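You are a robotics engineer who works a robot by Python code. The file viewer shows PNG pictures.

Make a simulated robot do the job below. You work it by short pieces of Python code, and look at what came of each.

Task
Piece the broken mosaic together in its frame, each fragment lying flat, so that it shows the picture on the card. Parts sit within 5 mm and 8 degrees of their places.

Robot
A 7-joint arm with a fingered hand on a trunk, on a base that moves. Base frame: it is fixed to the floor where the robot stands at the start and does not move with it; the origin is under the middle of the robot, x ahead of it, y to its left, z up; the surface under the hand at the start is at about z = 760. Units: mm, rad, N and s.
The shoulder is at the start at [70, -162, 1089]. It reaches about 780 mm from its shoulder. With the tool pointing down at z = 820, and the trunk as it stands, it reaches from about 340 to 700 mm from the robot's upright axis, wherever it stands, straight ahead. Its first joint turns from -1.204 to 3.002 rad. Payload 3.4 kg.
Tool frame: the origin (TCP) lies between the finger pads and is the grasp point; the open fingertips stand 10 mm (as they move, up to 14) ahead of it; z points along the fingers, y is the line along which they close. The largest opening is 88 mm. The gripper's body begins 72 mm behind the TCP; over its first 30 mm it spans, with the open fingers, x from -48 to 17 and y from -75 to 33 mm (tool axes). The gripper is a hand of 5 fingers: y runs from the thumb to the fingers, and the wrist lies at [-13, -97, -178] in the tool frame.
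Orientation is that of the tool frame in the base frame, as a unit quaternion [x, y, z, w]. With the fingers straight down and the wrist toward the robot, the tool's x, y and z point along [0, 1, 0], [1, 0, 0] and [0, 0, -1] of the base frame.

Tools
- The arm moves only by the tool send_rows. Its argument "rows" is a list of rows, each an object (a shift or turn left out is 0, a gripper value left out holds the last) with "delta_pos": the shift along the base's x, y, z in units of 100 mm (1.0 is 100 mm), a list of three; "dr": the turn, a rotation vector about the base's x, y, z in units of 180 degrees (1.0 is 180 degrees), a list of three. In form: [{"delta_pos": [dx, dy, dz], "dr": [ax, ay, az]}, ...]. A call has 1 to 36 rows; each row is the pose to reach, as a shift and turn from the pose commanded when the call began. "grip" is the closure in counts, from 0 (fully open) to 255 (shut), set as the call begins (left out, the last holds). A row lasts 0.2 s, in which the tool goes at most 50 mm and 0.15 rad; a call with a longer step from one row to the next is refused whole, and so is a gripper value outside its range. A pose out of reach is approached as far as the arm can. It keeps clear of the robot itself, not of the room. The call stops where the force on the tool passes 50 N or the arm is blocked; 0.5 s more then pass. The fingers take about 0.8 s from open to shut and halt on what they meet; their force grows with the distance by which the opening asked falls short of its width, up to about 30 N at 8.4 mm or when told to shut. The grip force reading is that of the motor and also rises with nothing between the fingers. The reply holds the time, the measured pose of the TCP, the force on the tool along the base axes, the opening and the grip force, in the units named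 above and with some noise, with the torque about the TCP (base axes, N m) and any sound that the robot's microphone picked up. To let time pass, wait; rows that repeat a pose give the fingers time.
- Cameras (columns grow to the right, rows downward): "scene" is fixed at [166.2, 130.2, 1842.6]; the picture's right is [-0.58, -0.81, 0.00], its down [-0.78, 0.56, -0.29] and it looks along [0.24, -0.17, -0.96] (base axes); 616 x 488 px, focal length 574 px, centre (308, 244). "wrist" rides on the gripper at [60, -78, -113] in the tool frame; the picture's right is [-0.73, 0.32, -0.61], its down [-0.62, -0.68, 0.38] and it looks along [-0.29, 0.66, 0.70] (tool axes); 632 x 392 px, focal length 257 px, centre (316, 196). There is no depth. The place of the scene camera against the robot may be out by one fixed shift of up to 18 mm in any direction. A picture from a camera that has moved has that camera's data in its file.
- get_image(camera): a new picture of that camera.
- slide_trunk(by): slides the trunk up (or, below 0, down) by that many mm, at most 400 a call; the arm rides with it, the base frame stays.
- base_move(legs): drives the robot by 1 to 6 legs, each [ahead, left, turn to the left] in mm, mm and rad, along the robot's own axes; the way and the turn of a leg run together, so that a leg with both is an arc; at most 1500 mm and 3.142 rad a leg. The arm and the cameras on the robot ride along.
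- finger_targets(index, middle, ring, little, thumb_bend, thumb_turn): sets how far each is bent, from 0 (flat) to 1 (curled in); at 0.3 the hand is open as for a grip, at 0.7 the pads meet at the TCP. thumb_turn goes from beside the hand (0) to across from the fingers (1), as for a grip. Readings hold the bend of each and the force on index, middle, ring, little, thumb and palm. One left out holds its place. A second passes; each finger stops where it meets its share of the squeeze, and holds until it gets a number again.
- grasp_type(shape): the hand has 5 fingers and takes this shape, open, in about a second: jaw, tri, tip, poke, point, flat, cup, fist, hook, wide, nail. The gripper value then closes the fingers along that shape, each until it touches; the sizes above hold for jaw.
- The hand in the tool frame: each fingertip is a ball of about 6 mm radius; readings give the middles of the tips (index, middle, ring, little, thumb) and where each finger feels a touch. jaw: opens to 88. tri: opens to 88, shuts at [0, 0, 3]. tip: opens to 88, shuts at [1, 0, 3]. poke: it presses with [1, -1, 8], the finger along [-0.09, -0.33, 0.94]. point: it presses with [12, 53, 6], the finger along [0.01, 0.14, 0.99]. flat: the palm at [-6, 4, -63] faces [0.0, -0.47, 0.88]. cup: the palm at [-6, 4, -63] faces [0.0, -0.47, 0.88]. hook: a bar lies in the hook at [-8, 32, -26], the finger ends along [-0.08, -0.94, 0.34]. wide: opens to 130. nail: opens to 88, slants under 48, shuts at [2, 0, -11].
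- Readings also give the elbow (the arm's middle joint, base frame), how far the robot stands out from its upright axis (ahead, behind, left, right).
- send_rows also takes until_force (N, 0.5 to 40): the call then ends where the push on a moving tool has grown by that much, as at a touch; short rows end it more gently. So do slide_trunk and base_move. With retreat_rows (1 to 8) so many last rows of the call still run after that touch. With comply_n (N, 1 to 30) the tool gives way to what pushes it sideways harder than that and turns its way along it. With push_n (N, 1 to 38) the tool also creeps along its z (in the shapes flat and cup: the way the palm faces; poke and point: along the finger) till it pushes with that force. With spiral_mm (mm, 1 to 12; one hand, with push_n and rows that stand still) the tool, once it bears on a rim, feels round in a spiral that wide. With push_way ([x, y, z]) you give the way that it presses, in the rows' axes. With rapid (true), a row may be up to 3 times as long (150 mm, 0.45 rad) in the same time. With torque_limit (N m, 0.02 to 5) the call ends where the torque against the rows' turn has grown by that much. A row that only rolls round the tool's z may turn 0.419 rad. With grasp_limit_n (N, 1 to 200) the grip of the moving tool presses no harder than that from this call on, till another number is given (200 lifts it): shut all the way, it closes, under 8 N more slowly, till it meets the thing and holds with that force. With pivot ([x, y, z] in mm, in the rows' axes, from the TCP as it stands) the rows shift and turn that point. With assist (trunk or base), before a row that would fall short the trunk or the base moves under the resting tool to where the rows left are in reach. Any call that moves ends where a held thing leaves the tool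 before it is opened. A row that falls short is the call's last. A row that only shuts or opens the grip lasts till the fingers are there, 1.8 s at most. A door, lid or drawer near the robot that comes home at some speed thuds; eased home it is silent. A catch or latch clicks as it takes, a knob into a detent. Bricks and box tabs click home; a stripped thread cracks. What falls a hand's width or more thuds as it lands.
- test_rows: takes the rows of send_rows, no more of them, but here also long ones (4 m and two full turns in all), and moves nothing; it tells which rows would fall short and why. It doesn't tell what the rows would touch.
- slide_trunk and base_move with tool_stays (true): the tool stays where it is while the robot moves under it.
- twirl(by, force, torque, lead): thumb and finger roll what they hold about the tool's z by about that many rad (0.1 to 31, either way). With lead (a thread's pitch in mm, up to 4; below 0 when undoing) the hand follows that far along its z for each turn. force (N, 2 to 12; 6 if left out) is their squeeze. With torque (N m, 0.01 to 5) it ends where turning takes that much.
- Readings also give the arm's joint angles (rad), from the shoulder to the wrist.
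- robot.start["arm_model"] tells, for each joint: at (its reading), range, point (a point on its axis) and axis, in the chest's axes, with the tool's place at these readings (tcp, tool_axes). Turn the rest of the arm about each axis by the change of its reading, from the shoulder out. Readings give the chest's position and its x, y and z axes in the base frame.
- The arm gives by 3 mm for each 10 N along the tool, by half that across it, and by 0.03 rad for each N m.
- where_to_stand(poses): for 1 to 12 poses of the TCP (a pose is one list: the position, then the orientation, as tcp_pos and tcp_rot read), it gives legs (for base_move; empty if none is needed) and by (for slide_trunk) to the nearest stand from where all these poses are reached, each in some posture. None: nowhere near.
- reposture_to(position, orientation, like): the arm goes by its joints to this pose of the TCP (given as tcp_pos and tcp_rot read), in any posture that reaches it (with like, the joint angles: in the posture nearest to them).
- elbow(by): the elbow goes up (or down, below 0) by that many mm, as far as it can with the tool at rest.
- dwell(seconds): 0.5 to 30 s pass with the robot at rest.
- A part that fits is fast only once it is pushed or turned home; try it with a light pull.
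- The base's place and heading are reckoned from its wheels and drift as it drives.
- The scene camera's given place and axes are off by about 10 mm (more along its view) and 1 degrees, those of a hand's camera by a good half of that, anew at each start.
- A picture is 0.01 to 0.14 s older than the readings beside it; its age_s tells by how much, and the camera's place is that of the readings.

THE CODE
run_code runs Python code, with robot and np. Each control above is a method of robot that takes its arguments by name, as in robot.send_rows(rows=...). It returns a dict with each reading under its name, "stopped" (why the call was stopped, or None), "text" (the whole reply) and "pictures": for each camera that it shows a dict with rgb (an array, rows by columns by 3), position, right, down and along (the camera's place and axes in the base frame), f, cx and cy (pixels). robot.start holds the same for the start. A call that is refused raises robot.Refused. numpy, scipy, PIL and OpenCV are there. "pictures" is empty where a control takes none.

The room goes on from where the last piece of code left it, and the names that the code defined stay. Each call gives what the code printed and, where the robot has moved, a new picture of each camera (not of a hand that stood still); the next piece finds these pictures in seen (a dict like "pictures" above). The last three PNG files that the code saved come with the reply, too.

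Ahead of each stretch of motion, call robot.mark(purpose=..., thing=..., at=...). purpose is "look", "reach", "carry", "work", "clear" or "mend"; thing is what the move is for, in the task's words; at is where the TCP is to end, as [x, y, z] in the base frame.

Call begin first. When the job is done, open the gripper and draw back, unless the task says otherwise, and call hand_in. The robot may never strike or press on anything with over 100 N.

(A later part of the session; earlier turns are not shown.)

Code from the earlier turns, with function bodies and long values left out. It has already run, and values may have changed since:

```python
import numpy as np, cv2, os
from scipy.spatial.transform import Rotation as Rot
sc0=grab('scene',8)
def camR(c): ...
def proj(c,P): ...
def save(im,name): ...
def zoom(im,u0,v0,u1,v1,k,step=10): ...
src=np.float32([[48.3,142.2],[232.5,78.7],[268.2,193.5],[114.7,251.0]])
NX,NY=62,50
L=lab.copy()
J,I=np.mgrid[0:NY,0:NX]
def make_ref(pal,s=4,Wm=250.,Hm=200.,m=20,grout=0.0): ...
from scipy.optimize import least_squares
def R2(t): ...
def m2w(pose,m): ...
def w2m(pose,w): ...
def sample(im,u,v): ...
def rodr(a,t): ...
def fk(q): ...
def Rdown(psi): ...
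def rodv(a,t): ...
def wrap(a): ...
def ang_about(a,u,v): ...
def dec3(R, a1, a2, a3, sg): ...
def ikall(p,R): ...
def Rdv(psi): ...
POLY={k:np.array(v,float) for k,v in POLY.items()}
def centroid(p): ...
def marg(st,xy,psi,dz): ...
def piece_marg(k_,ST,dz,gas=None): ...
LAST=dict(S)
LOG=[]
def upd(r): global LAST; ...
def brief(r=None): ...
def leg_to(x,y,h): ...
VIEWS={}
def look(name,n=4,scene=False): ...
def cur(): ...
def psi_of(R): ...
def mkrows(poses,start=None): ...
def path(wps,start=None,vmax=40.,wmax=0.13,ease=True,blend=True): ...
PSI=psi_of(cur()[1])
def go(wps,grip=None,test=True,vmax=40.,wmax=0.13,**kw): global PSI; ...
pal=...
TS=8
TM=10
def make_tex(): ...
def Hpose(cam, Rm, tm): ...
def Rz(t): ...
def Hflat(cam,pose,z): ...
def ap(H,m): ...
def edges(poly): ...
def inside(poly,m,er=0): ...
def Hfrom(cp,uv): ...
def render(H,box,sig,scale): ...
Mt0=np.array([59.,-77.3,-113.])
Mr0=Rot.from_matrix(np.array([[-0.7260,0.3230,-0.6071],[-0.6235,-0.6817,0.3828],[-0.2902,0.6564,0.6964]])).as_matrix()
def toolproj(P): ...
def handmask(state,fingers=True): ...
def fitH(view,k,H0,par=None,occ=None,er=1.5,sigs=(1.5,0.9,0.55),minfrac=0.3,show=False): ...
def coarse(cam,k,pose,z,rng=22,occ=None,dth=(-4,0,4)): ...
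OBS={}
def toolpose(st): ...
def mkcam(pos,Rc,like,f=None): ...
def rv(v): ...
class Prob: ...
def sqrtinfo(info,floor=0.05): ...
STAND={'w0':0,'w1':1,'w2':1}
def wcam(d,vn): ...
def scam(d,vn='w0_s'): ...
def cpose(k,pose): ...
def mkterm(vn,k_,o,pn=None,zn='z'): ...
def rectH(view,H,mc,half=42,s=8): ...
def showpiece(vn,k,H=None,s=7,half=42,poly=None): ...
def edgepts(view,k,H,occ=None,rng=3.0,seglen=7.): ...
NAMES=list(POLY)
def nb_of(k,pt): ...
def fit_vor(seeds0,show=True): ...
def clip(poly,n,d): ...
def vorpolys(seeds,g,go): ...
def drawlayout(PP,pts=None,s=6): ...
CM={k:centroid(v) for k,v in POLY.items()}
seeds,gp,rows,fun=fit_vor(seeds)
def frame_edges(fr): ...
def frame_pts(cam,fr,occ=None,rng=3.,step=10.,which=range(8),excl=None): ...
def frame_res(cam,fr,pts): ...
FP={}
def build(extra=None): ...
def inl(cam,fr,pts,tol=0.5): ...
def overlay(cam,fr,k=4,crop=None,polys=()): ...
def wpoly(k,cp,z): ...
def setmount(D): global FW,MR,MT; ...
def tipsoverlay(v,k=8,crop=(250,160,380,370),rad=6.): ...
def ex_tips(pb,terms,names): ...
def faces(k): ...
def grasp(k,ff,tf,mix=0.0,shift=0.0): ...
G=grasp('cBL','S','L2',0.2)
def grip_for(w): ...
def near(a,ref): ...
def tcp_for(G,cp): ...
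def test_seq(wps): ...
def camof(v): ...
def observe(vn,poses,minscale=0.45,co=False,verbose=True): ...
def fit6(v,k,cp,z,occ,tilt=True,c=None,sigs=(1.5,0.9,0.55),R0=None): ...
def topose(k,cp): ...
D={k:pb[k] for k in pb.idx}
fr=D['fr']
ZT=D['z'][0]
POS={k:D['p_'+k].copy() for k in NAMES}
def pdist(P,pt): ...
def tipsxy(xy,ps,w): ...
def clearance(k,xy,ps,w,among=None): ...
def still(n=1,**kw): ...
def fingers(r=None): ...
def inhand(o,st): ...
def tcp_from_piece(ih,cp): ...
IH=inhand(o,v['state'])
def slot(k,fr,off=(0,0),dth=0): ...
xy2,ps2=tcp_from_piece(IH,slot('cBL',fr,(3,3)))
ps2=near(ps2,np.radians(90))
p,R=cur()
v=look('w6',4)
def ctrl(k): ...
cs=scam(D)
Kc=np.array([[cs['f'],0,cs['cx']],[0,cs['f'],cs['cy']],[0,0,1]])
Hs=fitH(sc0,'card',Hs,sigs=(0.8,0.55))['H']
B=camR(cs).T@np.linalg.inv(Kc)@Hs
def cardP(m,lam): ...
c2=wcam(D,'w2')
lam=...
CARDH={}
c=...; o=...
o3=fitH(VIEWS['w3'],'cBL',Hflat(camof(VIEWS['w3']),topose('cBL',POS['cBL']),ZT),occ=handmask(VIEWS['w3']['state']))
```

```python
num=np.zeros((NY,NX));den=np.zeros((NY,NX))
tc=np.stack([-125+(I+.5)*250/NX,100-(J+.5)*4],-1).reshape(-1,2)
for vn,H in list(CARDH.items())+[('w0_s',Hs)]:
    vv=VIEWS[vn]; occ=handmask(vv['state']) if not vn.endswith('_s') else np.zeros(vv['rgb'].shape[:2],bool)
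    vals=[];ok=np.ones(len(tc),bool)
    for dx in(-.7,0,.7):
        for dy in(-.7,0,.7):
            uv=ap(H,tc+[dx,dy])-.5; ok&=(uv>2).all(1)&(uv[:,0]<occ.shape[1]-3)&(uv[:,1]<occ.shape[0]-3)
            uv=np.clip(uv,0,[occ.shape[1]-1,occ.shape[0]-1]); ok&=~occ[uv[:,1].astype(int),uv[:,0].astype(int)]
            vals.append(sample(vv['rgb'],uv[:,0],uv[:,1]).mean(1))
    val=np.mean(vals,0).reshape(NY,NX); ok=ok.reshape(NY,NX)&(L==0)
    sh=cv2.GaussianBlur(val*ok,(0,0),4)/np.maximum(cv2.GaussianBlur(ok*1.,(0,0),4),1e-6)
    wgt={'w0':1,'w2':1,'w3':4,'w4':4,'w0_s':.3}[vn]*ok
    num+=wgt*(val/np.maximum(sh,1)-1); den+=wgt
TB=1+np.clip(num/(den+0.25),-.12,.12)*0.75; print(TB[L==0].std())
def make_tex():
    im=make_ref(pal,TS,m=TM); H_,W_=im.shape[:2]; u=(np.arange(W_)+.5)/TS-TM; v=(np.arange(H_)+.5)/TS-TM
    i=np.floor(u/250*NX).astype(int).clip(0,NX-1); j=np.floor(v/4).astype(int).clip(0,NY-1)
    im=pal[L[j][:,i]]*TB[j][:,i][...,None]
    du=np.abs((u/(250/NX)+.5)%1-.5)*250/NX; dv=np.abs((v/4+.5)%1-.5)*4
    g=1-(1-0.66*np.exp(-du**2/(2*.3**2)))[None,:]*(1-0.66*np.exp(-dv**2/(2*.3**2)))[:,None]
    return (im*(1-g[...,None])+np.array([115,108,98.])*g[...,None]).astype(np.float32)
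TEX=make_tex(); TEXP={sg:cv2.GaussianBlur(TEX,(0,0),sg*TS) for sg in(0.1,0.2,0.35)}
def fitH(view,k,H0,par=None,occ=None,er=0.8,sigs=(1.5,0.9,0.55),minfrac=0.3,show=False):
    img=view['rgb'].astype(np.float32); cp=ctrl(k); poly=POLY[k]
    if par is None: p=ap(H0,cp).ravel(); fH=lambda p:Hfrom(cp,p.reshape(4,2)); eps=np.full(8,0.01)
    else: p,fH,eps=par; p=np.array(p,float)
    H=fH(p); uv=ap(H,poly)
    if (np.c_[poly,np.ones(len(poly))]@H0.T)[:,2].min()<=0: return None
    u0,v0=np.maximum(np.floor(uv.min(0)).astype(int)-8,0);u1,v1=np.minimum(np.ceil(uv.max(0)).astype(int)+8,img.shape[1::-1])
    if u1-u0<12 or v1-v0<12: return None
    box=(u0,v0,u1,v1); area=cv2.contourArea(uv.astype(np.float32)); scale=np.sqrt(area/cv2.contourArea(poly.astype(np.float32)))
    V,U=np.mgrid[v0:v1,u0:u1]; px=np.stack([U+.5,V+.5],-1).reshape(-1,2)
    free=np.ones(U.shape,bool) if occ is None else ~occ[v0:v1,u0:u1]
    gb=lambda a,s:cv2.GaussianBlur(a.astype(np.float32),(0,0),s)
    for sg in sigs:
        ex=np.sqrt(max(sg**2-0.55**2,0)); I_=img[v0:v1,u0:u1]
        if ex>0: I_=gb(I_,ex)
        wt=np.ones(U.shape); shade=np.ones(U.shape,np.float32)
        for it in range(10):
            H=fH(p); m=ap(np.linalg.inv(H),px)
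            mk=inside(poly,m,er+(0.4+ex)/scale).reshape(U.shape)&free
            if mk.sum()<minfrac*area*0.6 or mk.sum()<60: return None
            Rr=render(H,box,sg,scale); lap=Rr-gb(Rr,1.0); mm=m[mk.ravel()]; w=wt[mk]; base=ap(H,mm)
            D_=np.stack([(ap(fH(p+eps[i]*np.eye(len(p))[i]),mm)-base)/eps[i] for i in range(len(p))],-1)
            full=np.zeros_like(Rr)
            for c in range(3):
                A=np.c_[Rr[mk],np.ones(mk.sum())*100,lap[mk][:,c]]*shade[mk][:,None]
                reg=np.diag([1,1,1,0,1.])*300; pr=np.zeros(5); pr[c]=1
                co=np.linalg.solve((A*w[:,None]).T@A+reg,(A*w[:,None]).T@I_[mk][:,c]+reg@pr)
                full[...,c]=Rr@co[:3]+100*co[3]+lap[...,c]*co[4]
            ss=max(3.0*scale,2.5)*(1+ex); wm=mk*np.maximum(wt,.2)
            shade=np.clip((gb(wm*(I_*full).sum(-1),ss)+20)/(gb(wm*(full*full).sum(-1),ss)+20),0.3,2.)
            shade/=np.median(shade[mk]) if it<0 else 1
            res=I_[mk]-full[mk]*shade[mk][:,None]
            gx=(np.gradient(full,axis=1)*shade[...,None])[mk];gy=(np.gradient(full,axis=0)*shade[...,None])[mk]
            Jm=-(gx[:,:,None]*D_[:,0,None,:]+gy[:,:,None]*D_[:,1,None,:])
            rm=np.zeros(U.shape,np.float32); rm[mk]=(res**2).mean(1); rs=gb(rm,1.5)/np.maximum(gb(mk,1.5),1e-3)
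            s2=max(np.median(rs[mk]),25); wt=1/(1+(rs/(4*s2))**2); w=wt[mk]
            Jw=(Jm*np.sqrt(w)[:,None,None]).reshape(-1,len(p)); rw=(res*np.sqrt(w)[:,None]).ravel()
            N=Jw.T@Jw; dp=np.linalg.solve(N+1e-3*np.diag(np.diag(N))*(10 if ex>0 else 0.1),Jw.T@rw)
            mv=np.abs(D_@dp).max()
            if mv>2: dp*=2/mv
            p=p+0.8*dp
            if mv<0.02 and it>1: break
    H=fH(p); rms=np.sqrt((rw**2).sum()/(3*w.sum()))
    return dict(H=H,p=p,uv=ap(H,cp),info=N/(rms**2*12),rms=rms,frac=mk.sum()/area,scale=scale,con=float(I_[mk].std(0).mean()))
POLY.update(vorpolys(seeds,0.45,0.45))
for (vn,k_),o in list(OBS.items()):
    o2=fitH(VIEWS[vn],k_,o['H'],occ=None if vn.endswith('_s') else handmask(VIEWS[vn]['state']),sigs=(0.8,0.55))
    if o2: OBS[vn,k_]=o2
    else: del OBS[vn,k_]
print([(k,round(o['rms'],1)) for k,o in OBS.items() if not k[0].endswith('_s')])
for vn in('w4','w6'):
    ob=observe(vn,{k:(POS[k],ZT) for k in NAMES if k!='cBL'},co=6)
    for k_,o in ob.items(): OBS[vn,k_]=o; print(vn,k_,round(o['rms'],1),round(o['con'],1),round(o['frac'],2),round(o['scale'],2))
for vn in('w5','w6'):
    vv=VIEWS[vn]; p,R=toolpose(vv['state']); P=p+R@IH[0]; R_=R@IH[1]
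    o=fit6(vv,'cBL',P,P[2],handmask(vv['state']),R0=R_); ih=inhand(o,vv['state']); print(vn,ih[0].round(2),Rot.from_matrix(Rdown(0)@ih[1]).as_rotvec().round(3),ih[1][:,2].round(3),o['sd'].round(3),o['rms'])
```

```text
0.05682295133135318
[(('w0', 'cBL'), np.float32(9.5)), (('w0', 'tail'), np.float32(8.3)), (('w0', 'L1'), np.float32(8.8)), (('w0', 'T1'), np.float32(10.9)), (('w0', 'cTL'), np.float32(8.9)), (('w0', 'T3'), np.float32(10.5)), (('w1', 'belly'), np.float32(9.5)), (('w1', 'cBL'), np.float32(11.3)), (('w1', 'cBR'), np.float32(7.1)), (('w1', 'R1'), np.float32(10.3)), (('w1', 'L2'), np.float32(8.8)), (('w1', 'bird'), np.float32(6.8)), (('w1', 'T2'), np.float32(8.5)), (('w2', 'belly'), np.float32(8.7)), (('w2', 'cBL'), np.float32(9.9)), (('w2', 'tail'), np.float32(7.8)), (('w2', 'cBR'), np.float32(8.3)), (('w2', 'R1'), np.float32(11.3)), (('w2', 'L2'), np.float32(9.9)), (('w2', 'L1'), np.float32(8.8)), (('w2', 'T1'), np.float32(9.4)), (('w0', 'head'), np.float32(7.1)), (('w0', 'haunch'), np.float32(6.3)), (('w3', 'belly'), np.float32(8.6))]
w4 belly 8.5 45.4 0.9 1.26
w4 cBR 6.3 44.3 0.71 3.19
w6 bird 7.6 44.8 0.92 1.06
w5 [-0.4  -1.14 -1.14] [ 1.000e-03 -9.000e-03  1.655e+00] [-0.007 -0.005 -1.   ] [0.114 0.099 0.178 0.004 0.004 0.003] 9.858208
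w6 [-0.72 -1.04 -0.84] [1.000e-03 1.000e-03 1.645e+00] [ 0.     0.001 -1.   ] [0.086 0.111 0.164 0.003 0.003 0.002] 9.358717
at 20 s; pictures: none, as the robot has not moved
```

```python
from scipy.ndimage import gaussian_filter1d
def wall(fr,e):
    a,b=fr[3:5]; c=np.array([[-a,-b],[a,-b],[a,b],[-a,b]]); return c[e],c[(e+1)%4]
def wall_pts(cam,fr,dd,occ=None,rng=2.5,step=6.):
    """wood-to-slate transitions: e 0..3 top edge (wall hidden), 4..7 foot of the wall"""
    img=cam['rgb'].astype(np.float32); out=[]; Hh,Ww=img.shape[:2]; cm=w2m(fr[:3],cam['position'][:2]); h=cam['position'][2]-fr[6]
    for e in range(4):
        a,b=wall(fr,e); Ln=np.linalg.norm(b-a);t_=(b-a)/Ln;n=np.array([t_[1],-t_[0]])  # outward
        Dn=(a-cm)@n; foot=Dn>0; z=fr[6]-dd*foot
        offs=np.arange(-rng-2,rng+2.01,0.1)
        for s in np.arange(8,Ln-8,step):
            al=np.linspace(s-2.5,s+2.5,7); m=a+al[:,None,None]*t_+offs[None,:,None]*n
            P=np.concatenate([m2w(fr[:3],m),np.full(m.shape[:2]+(1,),z)],-1)
            if ((P-cam['position'])@cam['along']).min()<20: continue
            uv=proj(cam,P)-.5
            if uv.min()<2 or uv[...,0].max()>Ww-3 or uv[...,1].max()>Hh-3: continue
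            if occ is not None and occ[uv[...,1].round().astype(int),uv[...,0].round().astype(int)].any(): continue
            tv=uv[-1,0]-uv[0,0]; tv/=np.linalg.norm(tv); dv=uv[3,-1]-uv[3,0]; pxmm=abs(tv[0]*dv[1]-tv[1]*dv[0])/np.ptp(offs)
            if foot and Dn*dd/h*pxmm<2.0: continue
            pr=cv2.remap(img,uv[...,0].astype(np.float32),uv[...,1].astype(np.float32),cv2.INTER_CUBIC).mean(0); hue=pr[:,0]-pr[:,2]
            if hue[:10].mean()>0: continue
            g=gaussian_filter1d(hue,max(0.4/pxmm/0.1,1),order=1,mode='nearest')/0.1/pxmm
            pk=[i for i in range(20,len(g)-20) if g[i]>7 and g[i]>=g[i-1] and g[i]>g[i+1]]
            if pk: out.append((e+4*foot,uv[3,pk[0]]+.5,g[pk[0]],pxmm))
    return out
def wall_res(cam,fr,dd,pts):
    es=np.array([p[0] for p in pts]); uv=np.array([p[1] for p in pts]); E=[wall(fr,e) for e in range(4)]
    A_=np.array([E[e%4][0] for e in es]);B_=np.array([E[e%4][1] for e in es]); z=fr[6]-dd*(es>=4)
    Pa=np.c_[m2w(fr[:3],A_),z]-cam['position'];Pb=np.c_[m2w(fr[:3],B_),z]-cam['position']
    l=np.cross(Pa,Pb)@camR(cam).T
    return (l[:,0]*(uv[:,0]-cam['cx'])+l[:,1]*(uv[:,1]-cam['cy'])+l[:,2]*cam['f'])/np.hypot(l[:,0],l[:,1])
def wall_groups(cam,fr,dd,pts,tol=0.45):
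    out=[]
    for e in range(8):
        pe=[p for p in pts if p[0]==e]
        if len(pe)<3: continue
        r=wall_res(cam,fr,dd,pe); x=np.array([np.linalg.norm(p[1]-pe[0][1]) for p in pe])
        from scipy.stats import theilslopes
        sl=theilslopes(r,x)[0]; r=r-sl*x; r-=np.median(r); pe=[p for p,q in zip(pe,r) if abs(q)<tol]
        if len(pe)>=3: out.append(pe)
    return out
def heldmask(v,P,Rm,k):
    c=camof(v); pts=np.vstack([np.c_[POLY[k]-CM[k],np.full(len(POLY[k]),z)] for z in (0,-16)])@Rm.T+P
    m=np.zeros((392,632),np.uint8); cv2.fillConvexPoly(m,cv2.convexHull(np.int32(proj(c,pts))),1); return cv2.dilate(m,np.ones((5,5),np.uint8))>0
DD=6.5; WP={}
for vn in('w0','w1','w2','w6'):
    vv=VIEWS[vn]; c=wcam(D,vn) if 'v_'+vn in D else camof(vv); occ=handmask(vv['state'])
    if vn=='w6': occ|=heldmask(vv,o['P'],o['R'],'cBL')
    WP[vn]=wall_groups(c,fr,DD,wall_pts(c,fr,DD,occ))
    print(vn,[(g[0][0],len(g),round(float(np.mean([p[2] for p in g]))),round(float(wall_res(c,fr,DD,g).mean()),2)) for g in WP[vn]])
def ex2(pb,terms,names):
    ex_tips(pb,terms,names); pb.add('dd',6.5,0.3)
    for vn,gs in WP.items():
        for g in gs:
            def f(d,vn=vn,g=g): return wall_res(wcam(d,vn),d['fr'],d['dd'][0],g)/(0.1*np.sqrt(len(g)))
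            terms.append((['fr','dd','mount','fw','v_'+vn,'st%d'%STAND[vn]],f)); names.append((vn,'wall',g[0][0]))
FP={'w0_s':FP['w0_s'],'w0':FP['w0']}
pb=build(ex2); D={k:pb[k] for k in pb.idx}; fr=D['fr']; setmount(D); ZT=D['z'][0]; DD=D['dd'][0]
for k_ in ('mount','scene','z','fr','dd','v_w1','v_w2','v_w3','v_w4','v_w6'): print(k_,pb[k_].round(4),pb.e(k_).round(4))
print([(n,round(float(c),1)) for n,c in zip(pb.names,pb.chi) if c>1 or len(n)==3])
```

```text
w0 []
w1 [(np.int64(3), 15, 27, -0.27)]
w2 [(np.int64(3), 15, 29, -0.4), (np.int64(6), 10, 13, 1.72)]
w6 [(np.int64(4), 26, 21, 1.3), (np.int64(7), 5, 22, -0.47)]
mount [ 3.8809e+00 -4.7400e-02 -3.7709e+00 -2.2000e-03  1.9000e-03 -4.3000e-03] [0.246  0.3496 0.6258 0.001  0.001  0.0025]
scene [ 1.36870e+00  4.01270e+00 -2.24309e+01 -3.10000e-03 -1.12000e-02
  2.14000e-02] [1.9177e+00 1.3414e+00 1.0095e+00 1.2000e-03 1.9000e-03 2.3000e-03]
z [779.7574] [0.632]
fr [309.7266 -15.6065  -1.7801 125.9802 101.4308  14.     778.1756] [3.338e-01 2.936e-01 2.500e-03 1.148e-01 1.163e-01 5.000e+00 6.916e-01]
dd [5.7886] [0.2747]
v_w1 [-0.1397  0.0447  0.078  -0.0002 -0.0002  0.0013] [0.2393 0.2563 0.2011 0.0012 0.0011 0.001 ]
v_w2 [-4.471e-01 -6.471e-01  2.740e-02 -9.000e-04  2.000e-04 -9.000e-04] [0.233  0.1822 0.1571 0.001  0.0011 0.001 ]
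v_w3 [ 0.2135  0.2813 -0.5085 -0.0015  0.0013  0.    ] [0.2134 0.206  0.2242 0.0016 0.0016 0.0014]
v_w4 [ 0.2862  0.1817  0.2183  0.0003 -0.0009  0.001 ] [0.2004 0.1836 0.1836 0.0012 0.0012 0.0011]
v_w6 [ 0.0895  0.1365 -0.0856 -0.0019  0.0015 -0.0012] [0.2837 0.2875 0.2334 0.0013 0.0015 0.0012]
[(('w1', 'belly'), 1.2), (('w2', 'tail'), 1.1), (('w0', 'head'), 1.4), (('w4', 'cBR'), 1.6), (('w0', 2), 1.1), (('w1', 'wall', np.int64(3)), 0.2), (('w2', 'wall', np.int64(3)), 0.3), (('w2', 'wall', np.int64(6)), 2.0), (('w6', 'wall', np.int64(4)), 0.2), (('w6', 'wall', np.int64(7)), 0.5)]
at 20 s; pictures: none, as the robot has not moved
```

```python
TH=16.0
for k_ in NAMES:
    if k_!='cBL': POS[k_]=D['p_'+k_].copy()
FRM=fr.copy(); ZF=fr[6]-DD
PLACED={}   # name -> pose in mosaic coordinates (dx,dy,dtheta from its nominal place)
def placed_cp(k,fr): d=PLACED[k]; return slot(k,fr,d[:2],d[2])
def held(v,k,ih):
    p,R=toolpose(v['state']); P=p+R@ih[0]
    o=fit6(v,k,P,P[2],handmask(v['state']),R0=R@ih[1]); return o
def locate(vn,hk=None,ho=None,skip=(),sig=(2.,2.,.7,.002,.002,.01),co=False,verbose=True,rng=2.5,free=()):
    """correction of the camera's pose against frame, laid fragments and loose fragments"""
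    v=VIEWS[vn]; c0=camof(v); occ=handmask(v['state']); p0,_=toolpose(v['state'])
    if ho is not None: occ=occ|heldmask(v,ho['P'],ho['R'],hk)
    ZP=ZF+TH; poses={k:((placed_cp(k,FRM),ZP) if k in PLACED else (POS[k],ZT)) for k in NAMES if k!=hk and k not in skip}
    def camx(e): 
        Re=rv(e[3:]); return mkcam(p0+e[:3]+Re@(c0['position']-p0),camR(c0)@Re.T,c0)
    obs={}
    for k_,(cp,z) in poses.items():
        P=np.r_[cp[:2],z]
        if (P-c0['position'])@c0['along']<40: continue
        W_=wpoly(k_,cp,z)
        if ((W_-c0['position'])@c0['along']).min()<15: continue
        uvp=proj(c0,W_); A=cv2.contourArea(uvp.astype(np.float32)); sc_=np.sqrt(A/cv2.contourArea(POLY[k_].astype(np.float32)))
        if sc_<0.6: continue
        mk=np.zeros(occ.shape,np.uint8); cv2.fillPoly(mk,[np.int32(np.clip(uvp,-3000,3000))],1)
        vis=((mk>0)&~occ).sum()
        if vis<0.3*A or vis<500: continue
        pose=topose(k_,cp)
        if co: pose=coarse(c0,k_,pose,z,rng=co,dth=(-2,0,2))[1]
        cp2=cpose(k_,pose); R0=Rz(cp2[2])
        def fH(p,k_=k_,R0=R0): Rm=rv(np.r_[0,0,p[3]])@R0; return Hpose(c0,Rm,p[:3]-Rm@np.r_[CM[k_],0])
        pp=np.r_[cp2[:2],z,0]; o=fitH(v,k_,fH(pp),par=(pp,fH,np.r_[.01,.01,.01,1e-4]),occ=occ,minfrac=0.25)
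        if o is None or o['rms']>max(0.33*o['con'],11): 
            if verbose: print('   no fit',k_,o and (round(o['rms'],1),round(o['con'],1)))
            continue
        o['m']=np.r_[o['p'][:3],cp2[2]+o['p'][3]]; o['z']=z; o['cp0']=cp; obs[k_]=o
    occw=occ.copy()
    for k_,(cp,z) in poses.items():
        if k_ in PLACED and ((wpoly(k_,cp,z)-c0['position'])@c0['along']).min()>15:
            occw|=heldmask(v,np.r_[cp[:2],z],Rz(cp[2]),k_)
    e=np.zeros(6)
    for rep in range(2):
        pb=Prob(); pb.add('e',np.zeros(6),sig); terms=[];names=[]
        for k_,o in obs.items():
            s_=np.array([.2,.2,.004]) if k_ in PLACED else np.array([.5,.5,.006])
            if k_ in free: s_=np.array([20,20,.3])
            pb.add(k_,np.zeros(3),s_); Ls=np.linalg.cholesky(np.linalg.inv(np.linalg.inv(o['info'])+np.diag([.05,.05,.15,.001])**2)).T
            def f(d,k_=k_,o=o,Ls=Ls):
                e=d['e']; P=np.r_[o['cp0'][:2]+d[k_][:2],o['z']]; P=p0+rv(e[3:]).T@(P-p0-e[:3])
                return Ls@np.r_[P-o['m'][:3],wrap(o['cp0'][2]+d[k_][2]-e[5]-o['m'][3])]
            terms.append((['e',k_],f)); names.append(k_)
        if rep==0 and terms: pb.solve(terms); e=pb['e']
        gs=wall_groups(camx(e),FRM,DD,wall_pts(camx(e),FRM,DD,occw,rng=rng))
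        for g in gs:
            pm=np.mean([p[3] for p in g])
            terms.append((['e'],lambda d,g=g,pm=pm: wall_res(camx(d['e']),FRM,DD,g)/(np.hypot(0.1,0.08*pm)*np.sqrt(len(g))))); names.append('wall%d(%d)'%(g[0][0],len(g)))
        if terms: pb.solve(terms); e=pb['e']
    res=dict(e=e,sd=pb.e('e') if terms else np.array(sig),p0=p0,cam=camx(e),obs=obs,pb=pb,occ=occ)
    if verbose: print('  loc e',e[:3].round(2),np.degrees(e[3:]).round(2),'sd',res['sd'][:3].round(2),np.degrees(res['sd'][5]).round(2),' '.join('%s:%.1f'%(n,c) for n,c in zip(names,pb.chi)) if terms else '')
    if verbose and obs: print('  moved',{k:(pb[k][:2].round(1).tolist(),round(float(np.degrees(pb[k][2])),1)) for k in obs})
    return res
def truepose(loc,P,Rm):
    Re=rv(loc['e'][3:]); return loc['p0']+loc['e'][:3]+Re@(P-loc['p0']),Re@Rm
def heading(Rm): return np.arctan2(Rm[1,0]-Rm[0,1],Rm[0,0]+Rm[1,1])
def inframe(k,P,Rm): return np.r_[w2m(FRM[:3],P[:2])-CM[k],wrap(heading(Rm)-FRM[2])]
def report(k,loc,ho):
    P,Rm=truepose(loc,ho['P'],ho['R']); d=inframe(k,P,Rm)
    print('  held',k,'off %.2f %.2f mm %.2f deg'%(d[0],d[1],np.degrees(d[2])),'over bed %.2f'%(P[2]-TH-ZF),'tilt',np.degrees(Rm[:2,2]@R2(FRM[2])).round(1),'rms %.1f'%ho['rms'],'sd',ho['sd'][:3].round(2)); return P,Rm,d
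def aim(k,P,Rm,off,h,dth=0):
    """TCP target so that the held fragment gets offset off and height h over the bed"""
    p,R=cur(); t=slot(k,FRM,off,dth); da=wrap(t[2]-heading(Rm)); rel=Rz(da)@(P-p)
    return (np.r_[t[:2],ZF+TH+h]-rel, near(psi_of(R),PSI)+da)
ho=held(VIEWS['w6'],'cBL',IH); IH=inhand(ho,LAST); loc=locate('w6','cBL',ho); P,Rm,d=report('cBL',loc,ho)
tg=aim('cBL',P,Rm,(1.5,1.5),3.0); print(tg,cur()[0])
r=go([tg],vmax=8,until_force=3); fingers()
v=look('w7',4); STAND['w7']=1
ho=held(v,'cBL',IH); IH=inhand(ho,LAST); loc=locate('w7','cBL',ho); P,Rm,d=report('cBL',loc,ho); print(IH[0])
```

```text
loc e [-0.06  0.22 -0.22] [-0.03  0.01 -0.13] sd [0.27 0.23 0.3 ] 0.11 bird:0.1 wall4(25):0.1 wall7(5):0.3
  moved {'bird': ([0.0, 0.2], -0.0)}
  held cBL off 3.08 4.52 mm -0.48 deg over bed 18.17 tilt [-0.1  0.1] rms 9.3 sd [0.09 0.11 0.16]
(array([254.27363662,  98.76046611, 790.23168104]), np.float64(2.8578196607170625)) [256.9  96.6 805.4]
t 21.1 stop None tcp [253.0, 99.0, 790.8] psi 163.7 z-axis [ 0.  0. -1.] F [-1.6, -0.5, 1.7] w 35.3 gf 17.6 q [1.372, 1.007, -2.173, 1.953, 1.939, -0.869, -1.761] chest z 1189.8
  ff [8.6, 9.3, 0.1, 0.0, 17.3, 0.1] tips [[6.9, 23.2, 3.5], [-6.3, 24.9, 3.4], [-1.0, -27.3, 2.0]] touch [[7.1, 20.7, 2.4], [-6.2, 20.8, 2.8], None, None, [-1.0, -23.9, 1.6]]
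  loc e [-0.73 -0.14 -0.45] [-0.06  0.02 -0.19] sd [0.26 0.27 0.3 ] 0.11 bird:0.1 wall4(24):0.1 wall7(4):0.0
  moved {'bird': ([-0.0, 0.2], -0.1)}
  held cBL off 2.03 -0.36 mm 2.47 deg over bed 3.55 tilt [-0.3 -0.2] rms 9.6 sd [0.09 0.11 0.16]
[-0.58787018 -1.63329927 -1.58264052]
at 21 s; pictures: scene, wrist
```

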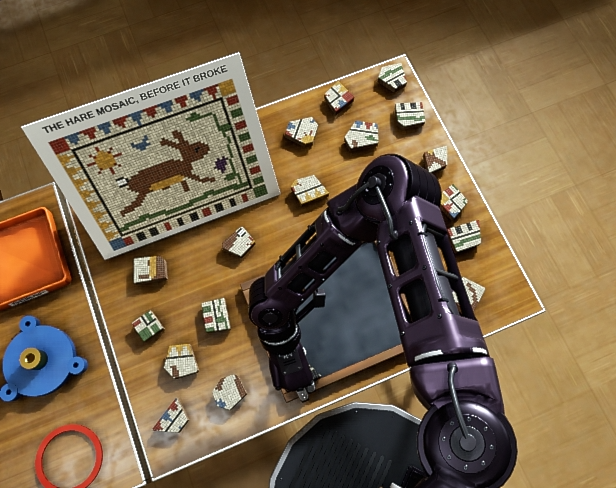

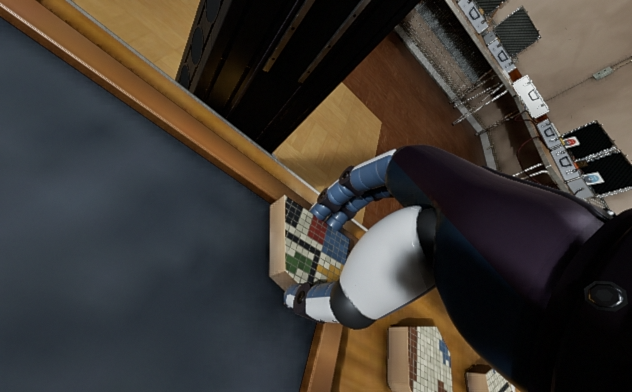

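```python
def prism(k,P,Rm,th): return [(np.c_[POLY[k]-CM[k],np.full(len(POLY[k]),z)]@Rm.T+P,col) for z,col in((0,(255,0,255)),(-th,(0,255,0)))]
def wallpoly(z): a,b=FRM[3:5]; return np.c_[m2w(FRM[:3],np.array([[-a,-b],[a,-b],[a,b],[-a,b]])),np.full(4,z)]
def gam(c,g=0.7): c=dict(c); c['rgb']=255*(np.clip(c['rgb'],0,255)/255)**g; return c
ho6=held(VIEWS['w6'],'cBL',IH)
a=overlay(gam(camof(VIEWS['w6'])),None,7,(240,180,360,340),prism('cBL',ho6['P'],ho6['R'],16))
b=overlay(gam(loc['cam']),None,7,(240,180,360,340),prism('cBL',P,Rm,16)+[(wallpoly(ZF),(0,255,255)),(wallpoly(FRM[6]),(255,255,0))])
save(np.hstack([a,b]),'a.png')
r=upd(robot.dwell(seconds=0.5)); print(r['text'])
```

```text
time_s: 21.6
tcp_pos: [252.9, 99.0, 790.8]
tcp_rot: [-0.6, 0.8, 0.001, 0.001]
contact_force: [0.8, -1.5, 1.7]
mean force: [-0.28, -0.05, 1.09]
ft_torque: [0.0, 0.0, -0.01]
width: 35.3
grasp_force: 17.8
shape: tri
bend: [0.55, 0.53, 1.0, 1.0, 0.55, 1.0]
finger forces: [8.4, 9.2, 0.0, 0.1, 17.4, 0.0]
fingertips: [[6.9, 23.2, 3.5], [-6.3, 24.9, 3.4], [-21.2, -3.9, -55.2], [-31.0, -3.6, -58.8], [-1.0, -27.3, 2.0]]
touch: [[7.3, 19.4, 2.8], [-7.3, 20.8, 2.6], -, -, [-1.6, -24.8, 2.2]]
joint angles: [1.37, 1.007, -2.171, 1.953, 1.937, -0.869, -1.761]
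elbow: [336.6, -119.3, 1140.1]
trunk travel left (down, up): [-675.0, 265.0]
robot x, y, heading: [-74.2, 128.3, 0.497]
stands out: [414.0, 261.0, 261.0, 487.0]
chest position: [-75.2, 124.6, 1189.8]
chest axes: [[0.8801, 0.4749, -0.0004], [-0.4749, 0.8801, 0.002], [0.0012, -0.0016, 1.0]]
at 22 s; pictures: scene, wrist, a.png
```

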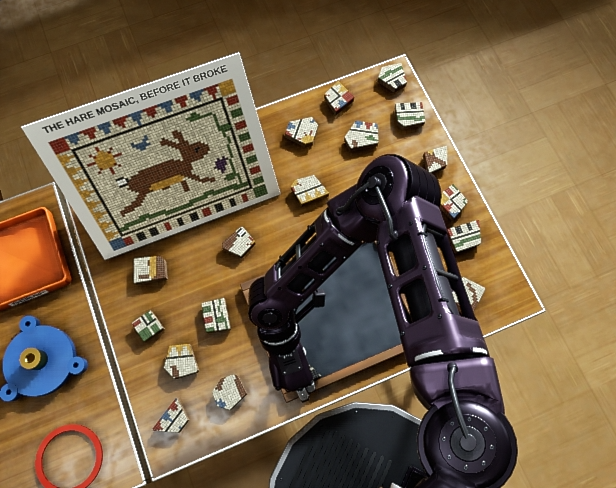

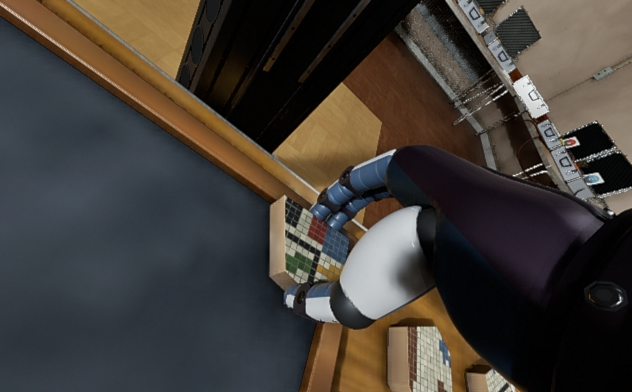

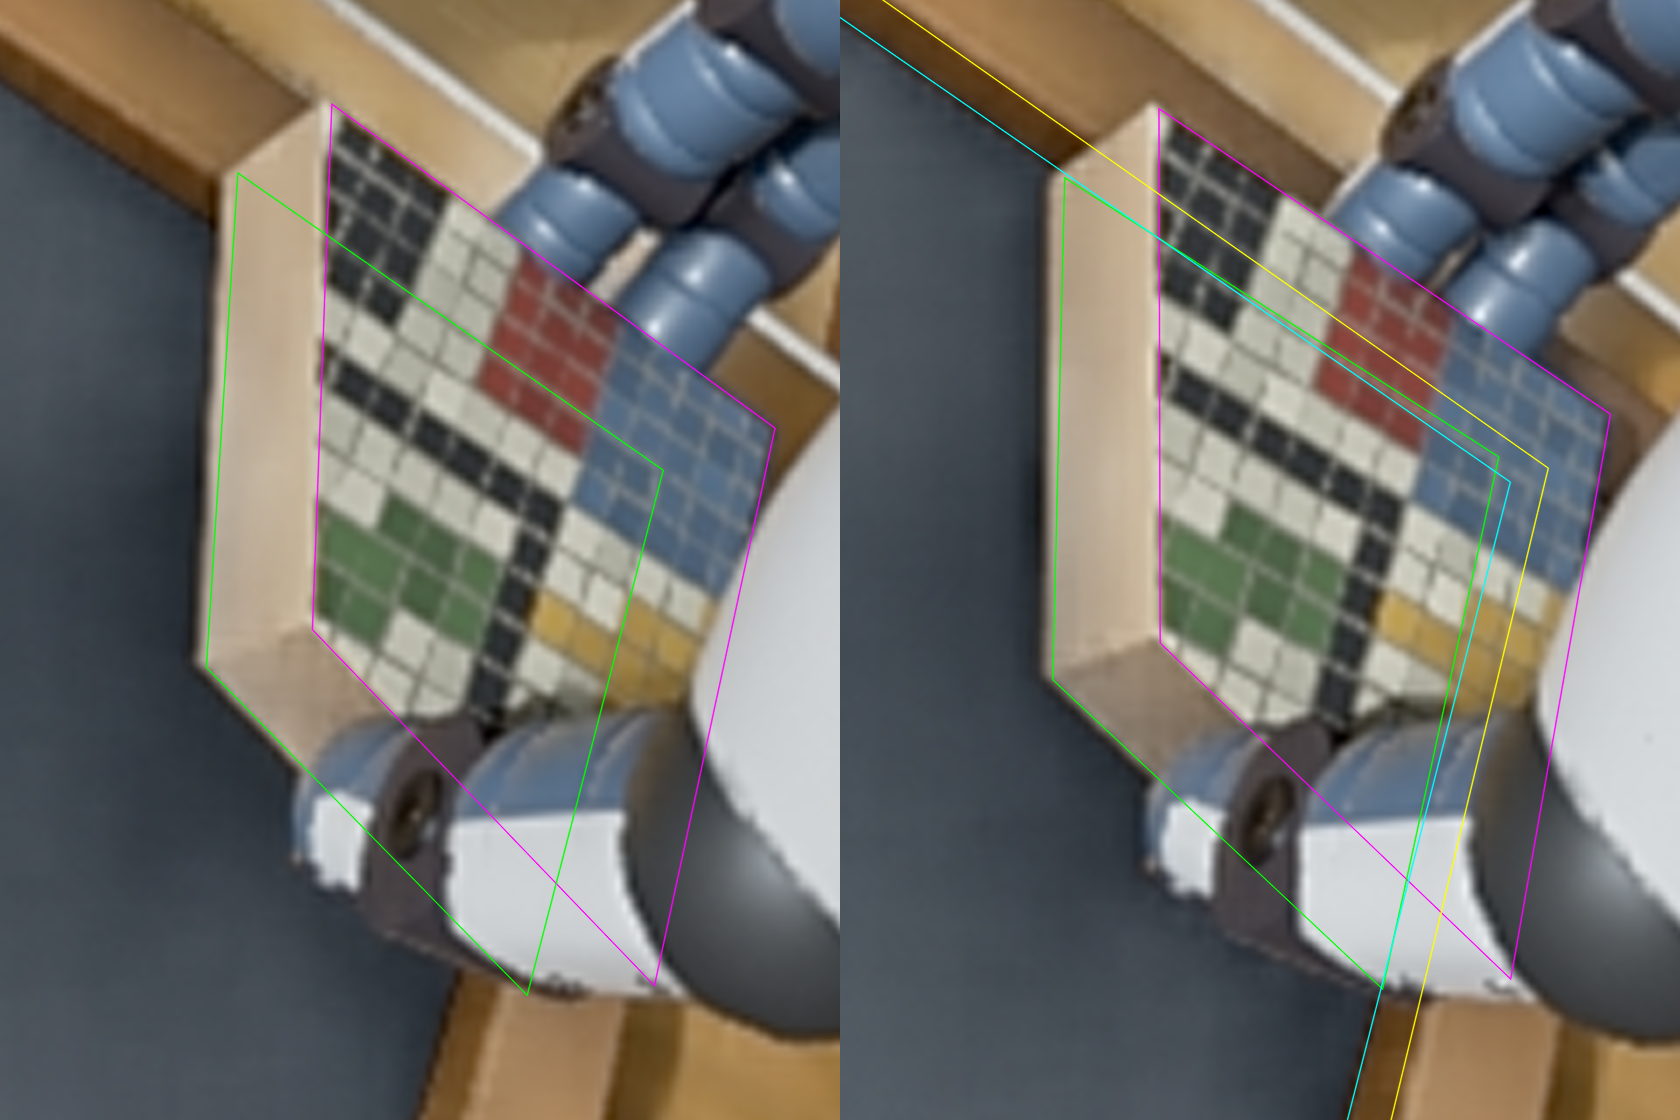

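```python
def side_profile(c,k,P,Rm,nb,zs):
    f=[f for f in faces(k) if f[4]==nb][0]; a=POLY[k][f[0]]-CM[k];b=POLY[k][(f[0]+1)%len(POLY[k])]-CM[k]
    t=np.linspace(.15,.85,40)[:,None,None]; m=a+(b-a)*t+0*zs[None,:,None]
    W_=np.concatenate([m,np.broadcast_to(zs[None,:,None],m.shape[:2]+(1,))],-1)@Rm.T+P
    uv=(proj(c,W_)-.5).astype(np.float32); return cv2.remap(c['rgb'].astype(np.float32),uv[...,0],uv[...,1],cv2.INTER_CUBIC).mean(0)
zs=np.arange(-24,3,.05)
for c,k_,P_,R_,nb in ((camof(VIEWS['w6']),'cBL',ho6['P'],ho6['R'],'B1'),(camof(VIEWS['w7']),'cBL',ho['P'],ho['R'],'B1'),(wcam(D,'w2'),'cBR',np.r_[D['p_cBR'][:2],ZT],Rz(D['p_cBR'][2]),'R2'),(wcam(D,'w2'),'L2',np.r_[D['p_L2'][:2],ZT],Rz(D['p_L2'][2]),'L1'),(wcam(D,'w6'),'bird',np.r_[D['p_bird'][:2],ZT],Rz(D['p_bird'][2]),'belly')):
    pr=side_profile(c,k_,P_,R_,nb,zs); g=np.linalg.norm(np.gradient(pr,axis=0),axis=1); i=g[:250].argmax(); j=400+g[400:].argmax()
    print(k_,'bottom',zs[i].round(2),'top',zs[j].round(2))
print(ZT,P[2],fr,DD)
```

```text
cBL bottom -17.95 top -0.45
cBL bottom -17.75 top -0.3
cBR bottom -17.0 top -0.3
L2 bottom -17.2 top -0.85
bird bottom -16.65 top 0.55
779.7574409664264 791.9350868755104 [309.72663407 -15.60653005  -1.78006346 125.98015807 101.43082482
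  14.         778.17558286] 5.7885664486915545
at 22 s; pictures: none, as the robot has not moved
```

```python
TH=17.7
print([ (l['ft_torque'],l['contact_force']) for l in LOG[-5:]])
h=P[2]-TH-ZF; print(h)
tg=aim('cBL',P,Rm,(-0.9,-0.9),h+1.0); print(tg,cur()[0])
r=go([tg],vmax=4,until_force=4); fingers()
v=look('w8',4); STAND['w8']=1
ho=held(v,'cBL',IH); IH=inhand(ho,LAST); loc=locate('w8','cBL',ho); P,Rm,d=report('cBL',loc,ho); print(IH[0],r['ft_torque'])
```

```text
[([0.04, 0.0, 0.01], [-0.4, 0.3, -0.6]), ([-0.01, 0.01, 0.01], [0.1, -0.5, -0.1]), ([0.05, -0.02, 0.0], [-0.3, -0.1, -0.8]), ([-0.01, 0.03, 0.05], [-1.6, -0.5, 1.7]), ([0.0, 0.0, -0.01], [0.8, -1.5, 1.7])]
1.8480704600979152
(array([252.98385667, 102.02525666, 791.8       ]), np.float64(2.814632954447782)) [252.9  99.  790.8]
t 22.8 stop None tcp [254.0, 101.1, 791.0] psi 160.9 z-axis [ 0.  0. -1.] F [0.7, -0.5, -1.7] w 35.4 gf 17.7 q [1.368, 1.016, -2.168, 1.962, 1.936, -0.845, -1.721] chest z 1189.8
  ff [8.7, 8.3, 0.1, 0.0, 17.0, 0.1] tips [[6.9, 23.2, 3.5], [-7.2, 23.6, 2.4], [0.9, -26.4, 1.7]] touch [[7.1, 19.8, 3.2], [-8.4, 20.4, 3.1], None, None, [-0.2, -24.4, 2.3]]
  loc e [-1.8   1.07 -0.26] [-0.06  0.02 -0.13] sd [0.26 0.26 0.29] 0.11 bird:0.2 wall4(22):0.1 wall7(5):0.0
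  moved {'bird': ([-0.0, 0.2], -0.2)}
  held cBL off -0.75 -0.83 mm -3.02 deg over bed 2.00 tilt [-0.1 -0.2] rms 9.2 sd [0.09 0.12 0.18]
[-0.25384913 -1.94797647 -1.3419579 ] [-0.03, 0.01, 0.02]
at 23 s; pictures: scene, wrist
```

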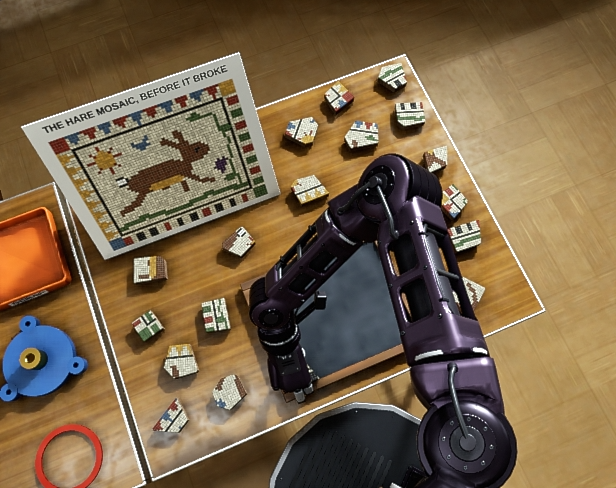

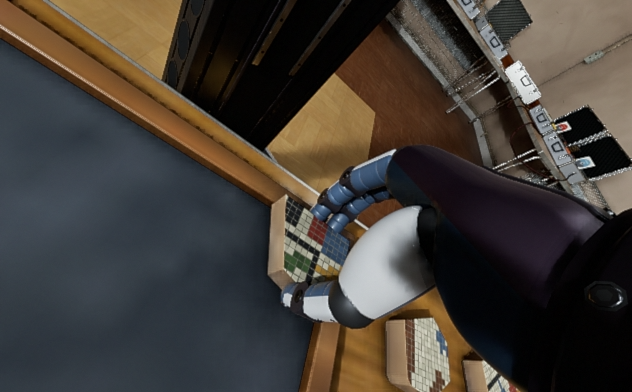

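```python
for vn in ['w0','w1','w2','w3','w4','w5','w6','w7','w8']:
    vv=VIEWS[vn]; p,R=toolpose(vv['state']); Rg=Rot.from_matrix(camR(vv)).as_matrix()
    Rt=(Mr0.T@Rg).T; pt=vv['position']-Rt@Mt0
    print(vn,'given - reading',(pt-p).round(2),np.degrees(Rot.from_matrix(Rt@R.T).as_rotvec()).round(2),'BA',D['v_'+vn][:3].round(2) if 'v_'+vn in D else '')
# forward kinematics from the joint readings
for vn in ['w1','w2','w3','w4','w6','w7','w8']:
    st=VIEWS[vn]['state']; pp,RR,_,_=fk(np.array(st['joint angles'])); Ca=np.array(st['chest axes']).T
    print(vn,(Ca@pp+st['chest position']-st['tcp_pos']).round(1),st['chest position'])
b=overlay(gam(loc['cam']),None,7,(200,150,360,392),prism('cBL',P,Rm,17.7)+[(wallpoly(ZF),(0,255,255)),(wallpoly(FRM[6]),(255,255,0))])
save(b,'a.png')
```

```text
w0 given - reading [-0.01  0.33 -0.34] [ 0.02 -0.05 -0.06] BA [-0.    0.    0.28]
w1 given - reading [ 0.8  -0.01 -0.22] [-0.    0.02  0.1 ] BA [-0.14  0.04  0.08]
w2 given - reading [ 0.28 -0.48  1.39] [-0.04  0.03 -0.02] BA [-0.45 -0.65  0.03]
w3 given - reading [ 0.64  0.58 -0.54] [-0.12  0.    0.12] BA [ 0.21  0.28 -0.51]
w4 given - reading [1.83 0.04 2.16] [ 0.07 -0.22  0.09] BA [0.29 0.18 0.22]
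w5 given - reading [1.82 0.04 2.15] [ 0.06 -0.21  0.09] BA 
w6 given - reading [ 0.75 -0.04  0.26] [ 0.12  0.12 -0.04] BA [ 0.09  0.14 -0.09]
w7 given - reading [-0.08 -1.01 -0.08] [ 0.    0.12 -0.11] BA 
w8 given - reading [ 0.44 -0.8   0.98] [-0.03 -0.07 -0.07] BA 
w1 [-0.9  1.3  0.6] [-76.1, 125.0, 1089.0]
w2 [-2.4  0.8  1.1] [-76.4, 124.5, 1188.1]
w3 [-0.6  1.8 -0.4] [-75.2, 126.2, 1187.6]
w4 [-0.   2.1  1.1] [-75.1, 126.6, 1187.6]
w6 [1.  3.  0.9] [-75.3, 126.1, 1188.1]
w7 [0.7 0.8 0.9] [-75.1, 124.7, 1189.8]
w8 [-1.1  1.3  1.4] [-75.0, 124.8, 1189.8]
at 23 s; pictures: a.png
```

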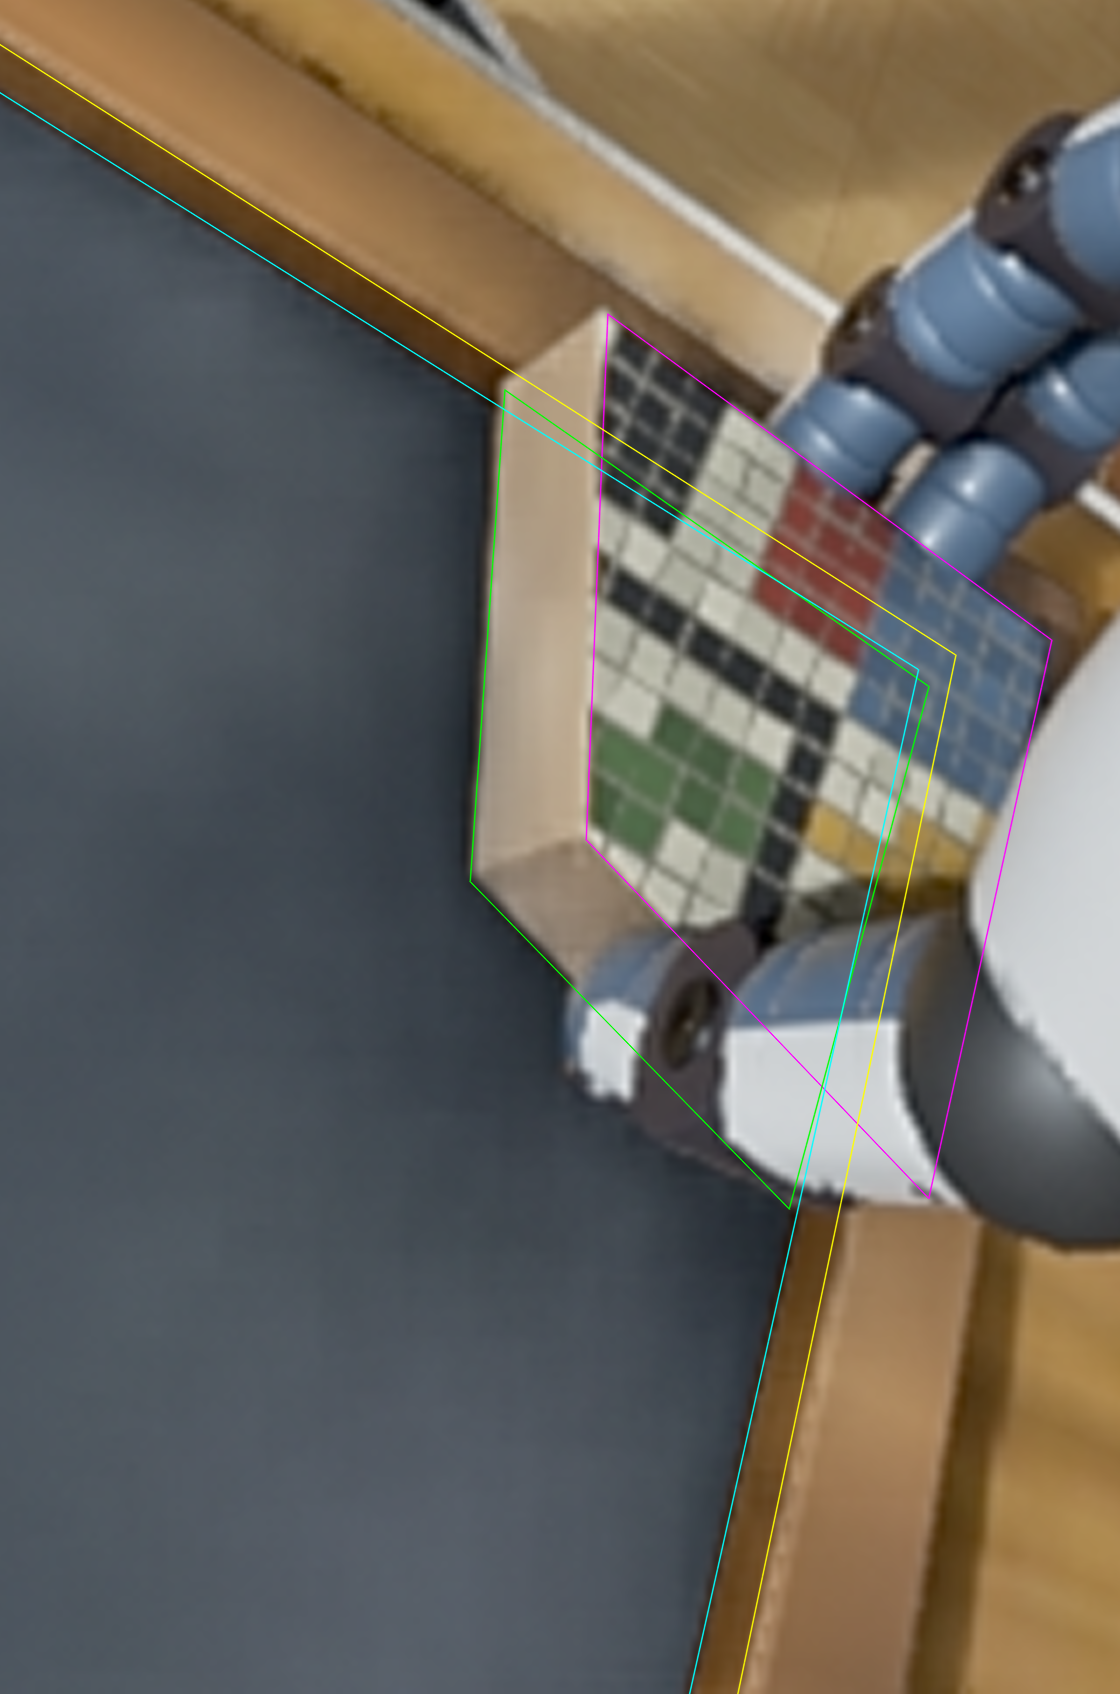

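```python
TH=20.0; ZF=772.0; DD=FRM[6]-ZF
h=P[2]-TH-ZF; print(h)
tg=aim('cBL',P,Rm,(-0.9,-0.9),h+1.0); print(tg,cur()[0])
r=go([tg],vmax=4,until_force=4); fingers()
v=look('w9',4); STAND['w9']=1
ho=held(v,'cBL',IH); IH=inhand(ho,LAST); loc=locate('w9','cBL',ho); P,Rm,d=report('cBL',loc,ho); print(IH[0],r['ft_torque'])
```

```text
0.0867567119494197
(array([253.99451302, 101.26084344, 792.        ]), np.float64(2.8616426620049724)) [254.  101.1 791. ]
t 23.5 stop None tcp [253.8, 100.9, 790.8] psi 164.2 z-axis [-0.003  0.    -1.   ] F [-0.7, 0.6, -1.0] w 35.4 gf 17.8 q [1.367, 1.0, -2.162, 1.951, 1.937, -0.878, -1.759] chest z 1189.8
  ff [8.9, 8.4, 0.1, 0.0, 16.9, 0.0] tips [[6.9, 23.2, 3.5], [-7.2, 23.6, 2.4], [0.9, -26.4, 1.7]] touch [[6.8, 20.3, 3.4], [-8.2, 21.0, 3.2], None, None, [-0.3, -24.0, 1.7]]
  loc e [-1.55  0.49 -0.05] [-0.02  0.01 -0.23] sd [0.26 0.26 0.3 ] 0.11 bird:0.1 wall4(23):0.1 wall7(4):0.0
  moved {'bird': ([0.1, -0.1], -0.2)}
  held cBL off -0.09 -0.62 mm -0.08 deg over bed 0.09 tilt [-0.6  0. ] rms 9.4 sd [0.1  0.12 0.18]
[-0.24812167 -1.94257824 -1.34231469] [0.04, -0.03, 0.02]
at 23 s; pictures: scene, wrist
```

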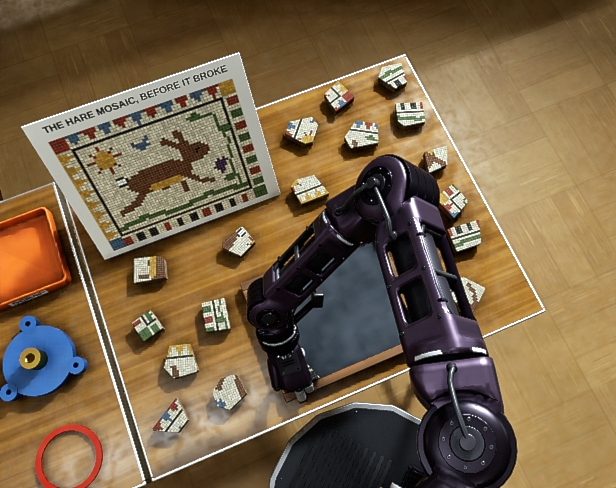

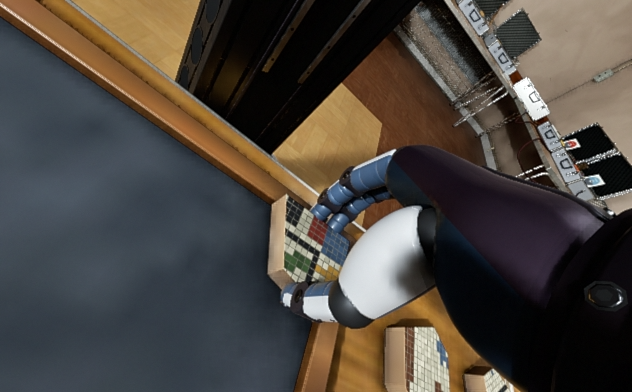

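```python
tg=aim('cBL',P,Rm,(-1.4,-1.2),-0.8); print(tg,cur()[0])
r=go([tg],vmax=4,until_force=2.5); fingers()
v=look('w10',3)
ho=held(v,'cBL',IH); IH=inhand(ho,LAST); loc=locate('w10','cBL',ho); P,Rm,d=report('cBL',loc,ho); print(IH[0],r['ft_torque'])
p,R=cur()
robot.mark(purpose='clear',thing='blue corner fragment',at=[float(p[0]),float(p[1]),830])
r=still(1,grip=int(grip_for(G['w']+9))); fingers()
v=look('w11',3); STAND['w11']=1
ho=held(v,'cBL',IH); loc=locate('w11','cBL',ho); P,Rm,d=report('cBL',loc,ho)
```

```text
(array([253.50252516, 102.30247152, 789.91265341]), np.float64(2.8663229852109096)) [253.8 100.9 790.8]
t 24.5 stop stopped in row 2: the force on the tool changed by as much as was asked; the commanded pose now lies on the row's line, as far along as the tool got tcp [253.3, 102.5, 790.6] psi 164.2 z-axis [-0.    -0.003 -1.   ] F [0.1, -0.2, 0.2] w 35.0 gf 17.5 q [1.365, 0.997, -2.161, 1.95, 1.934, -0.878, -1.754] chest z 1189.8
  ff [8.5, 8.8, 0.0, 0.0, 17.4, 0.1] tips [[6.9, 23.2, 3.5], [-7.2, 23.6, 2.4], [0.9, -26.4, 1.7]] touch [[7.7, 19.6, 3.0], [-8.0, 21.2, 3.2], None, None, [-0.4, -24.0, 1.5]]
  loc e [-0.85 -1.03 -0.1 ] [-0.01  0.   -0.09] sd [0.26 0.26 0.3 ] 0.11 bird:0.0 wall4(23):0.1 wall7(4):0.0
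  moved {'bird': ([0.1, -0.0], -0.0)}
  held cBL off -0.34 -0.37 mm 0.42 deg over bed -0.04 tilt [-0.3 -0.2] rms 10.2 sd [0.09 0.11 0.18]
[-0.37270716 -2.0110247  -1.46609129] [-0.02, 0.01, 0.0]
t 25.9 stop None tcp [253.2, 102.5, 790.3] psi 164.2 z-axis [-0.    -0.003 -1.   ] F [0.4, -0.9, 0.6] w 54.5 gf 0.0 q [1.363, 0.997, -2.161, 1.95, 1.934, -0.878, -1.756] chest z 1189.8
  ff [0.0, 0.0, 0.0, 0.1, 0.1, 0.0] tips [[7.1, 33.4, 2.2], [-7.3, 32.6, 3.4], [-0.6, -34.0, 1.4]] touch None
  loc e [-0.85 -0.93 -0.18] [-0.02  0.   -0.06] sd [0.26 0.26 0.3 ] 0.11 bird:0.0 wall4(23):0.1 wall7(3):0.0
  moved {'bird': ([0.1, -0.0], -0.1)}
  held cBL off -0.51 -0.51 mm 0.44 deg over bed -0.26 tilt [-0.3 -0. ] rms 9.4 sd [0.08 0.1  0.14]
at 26 s; pictures: scene, wrist
```

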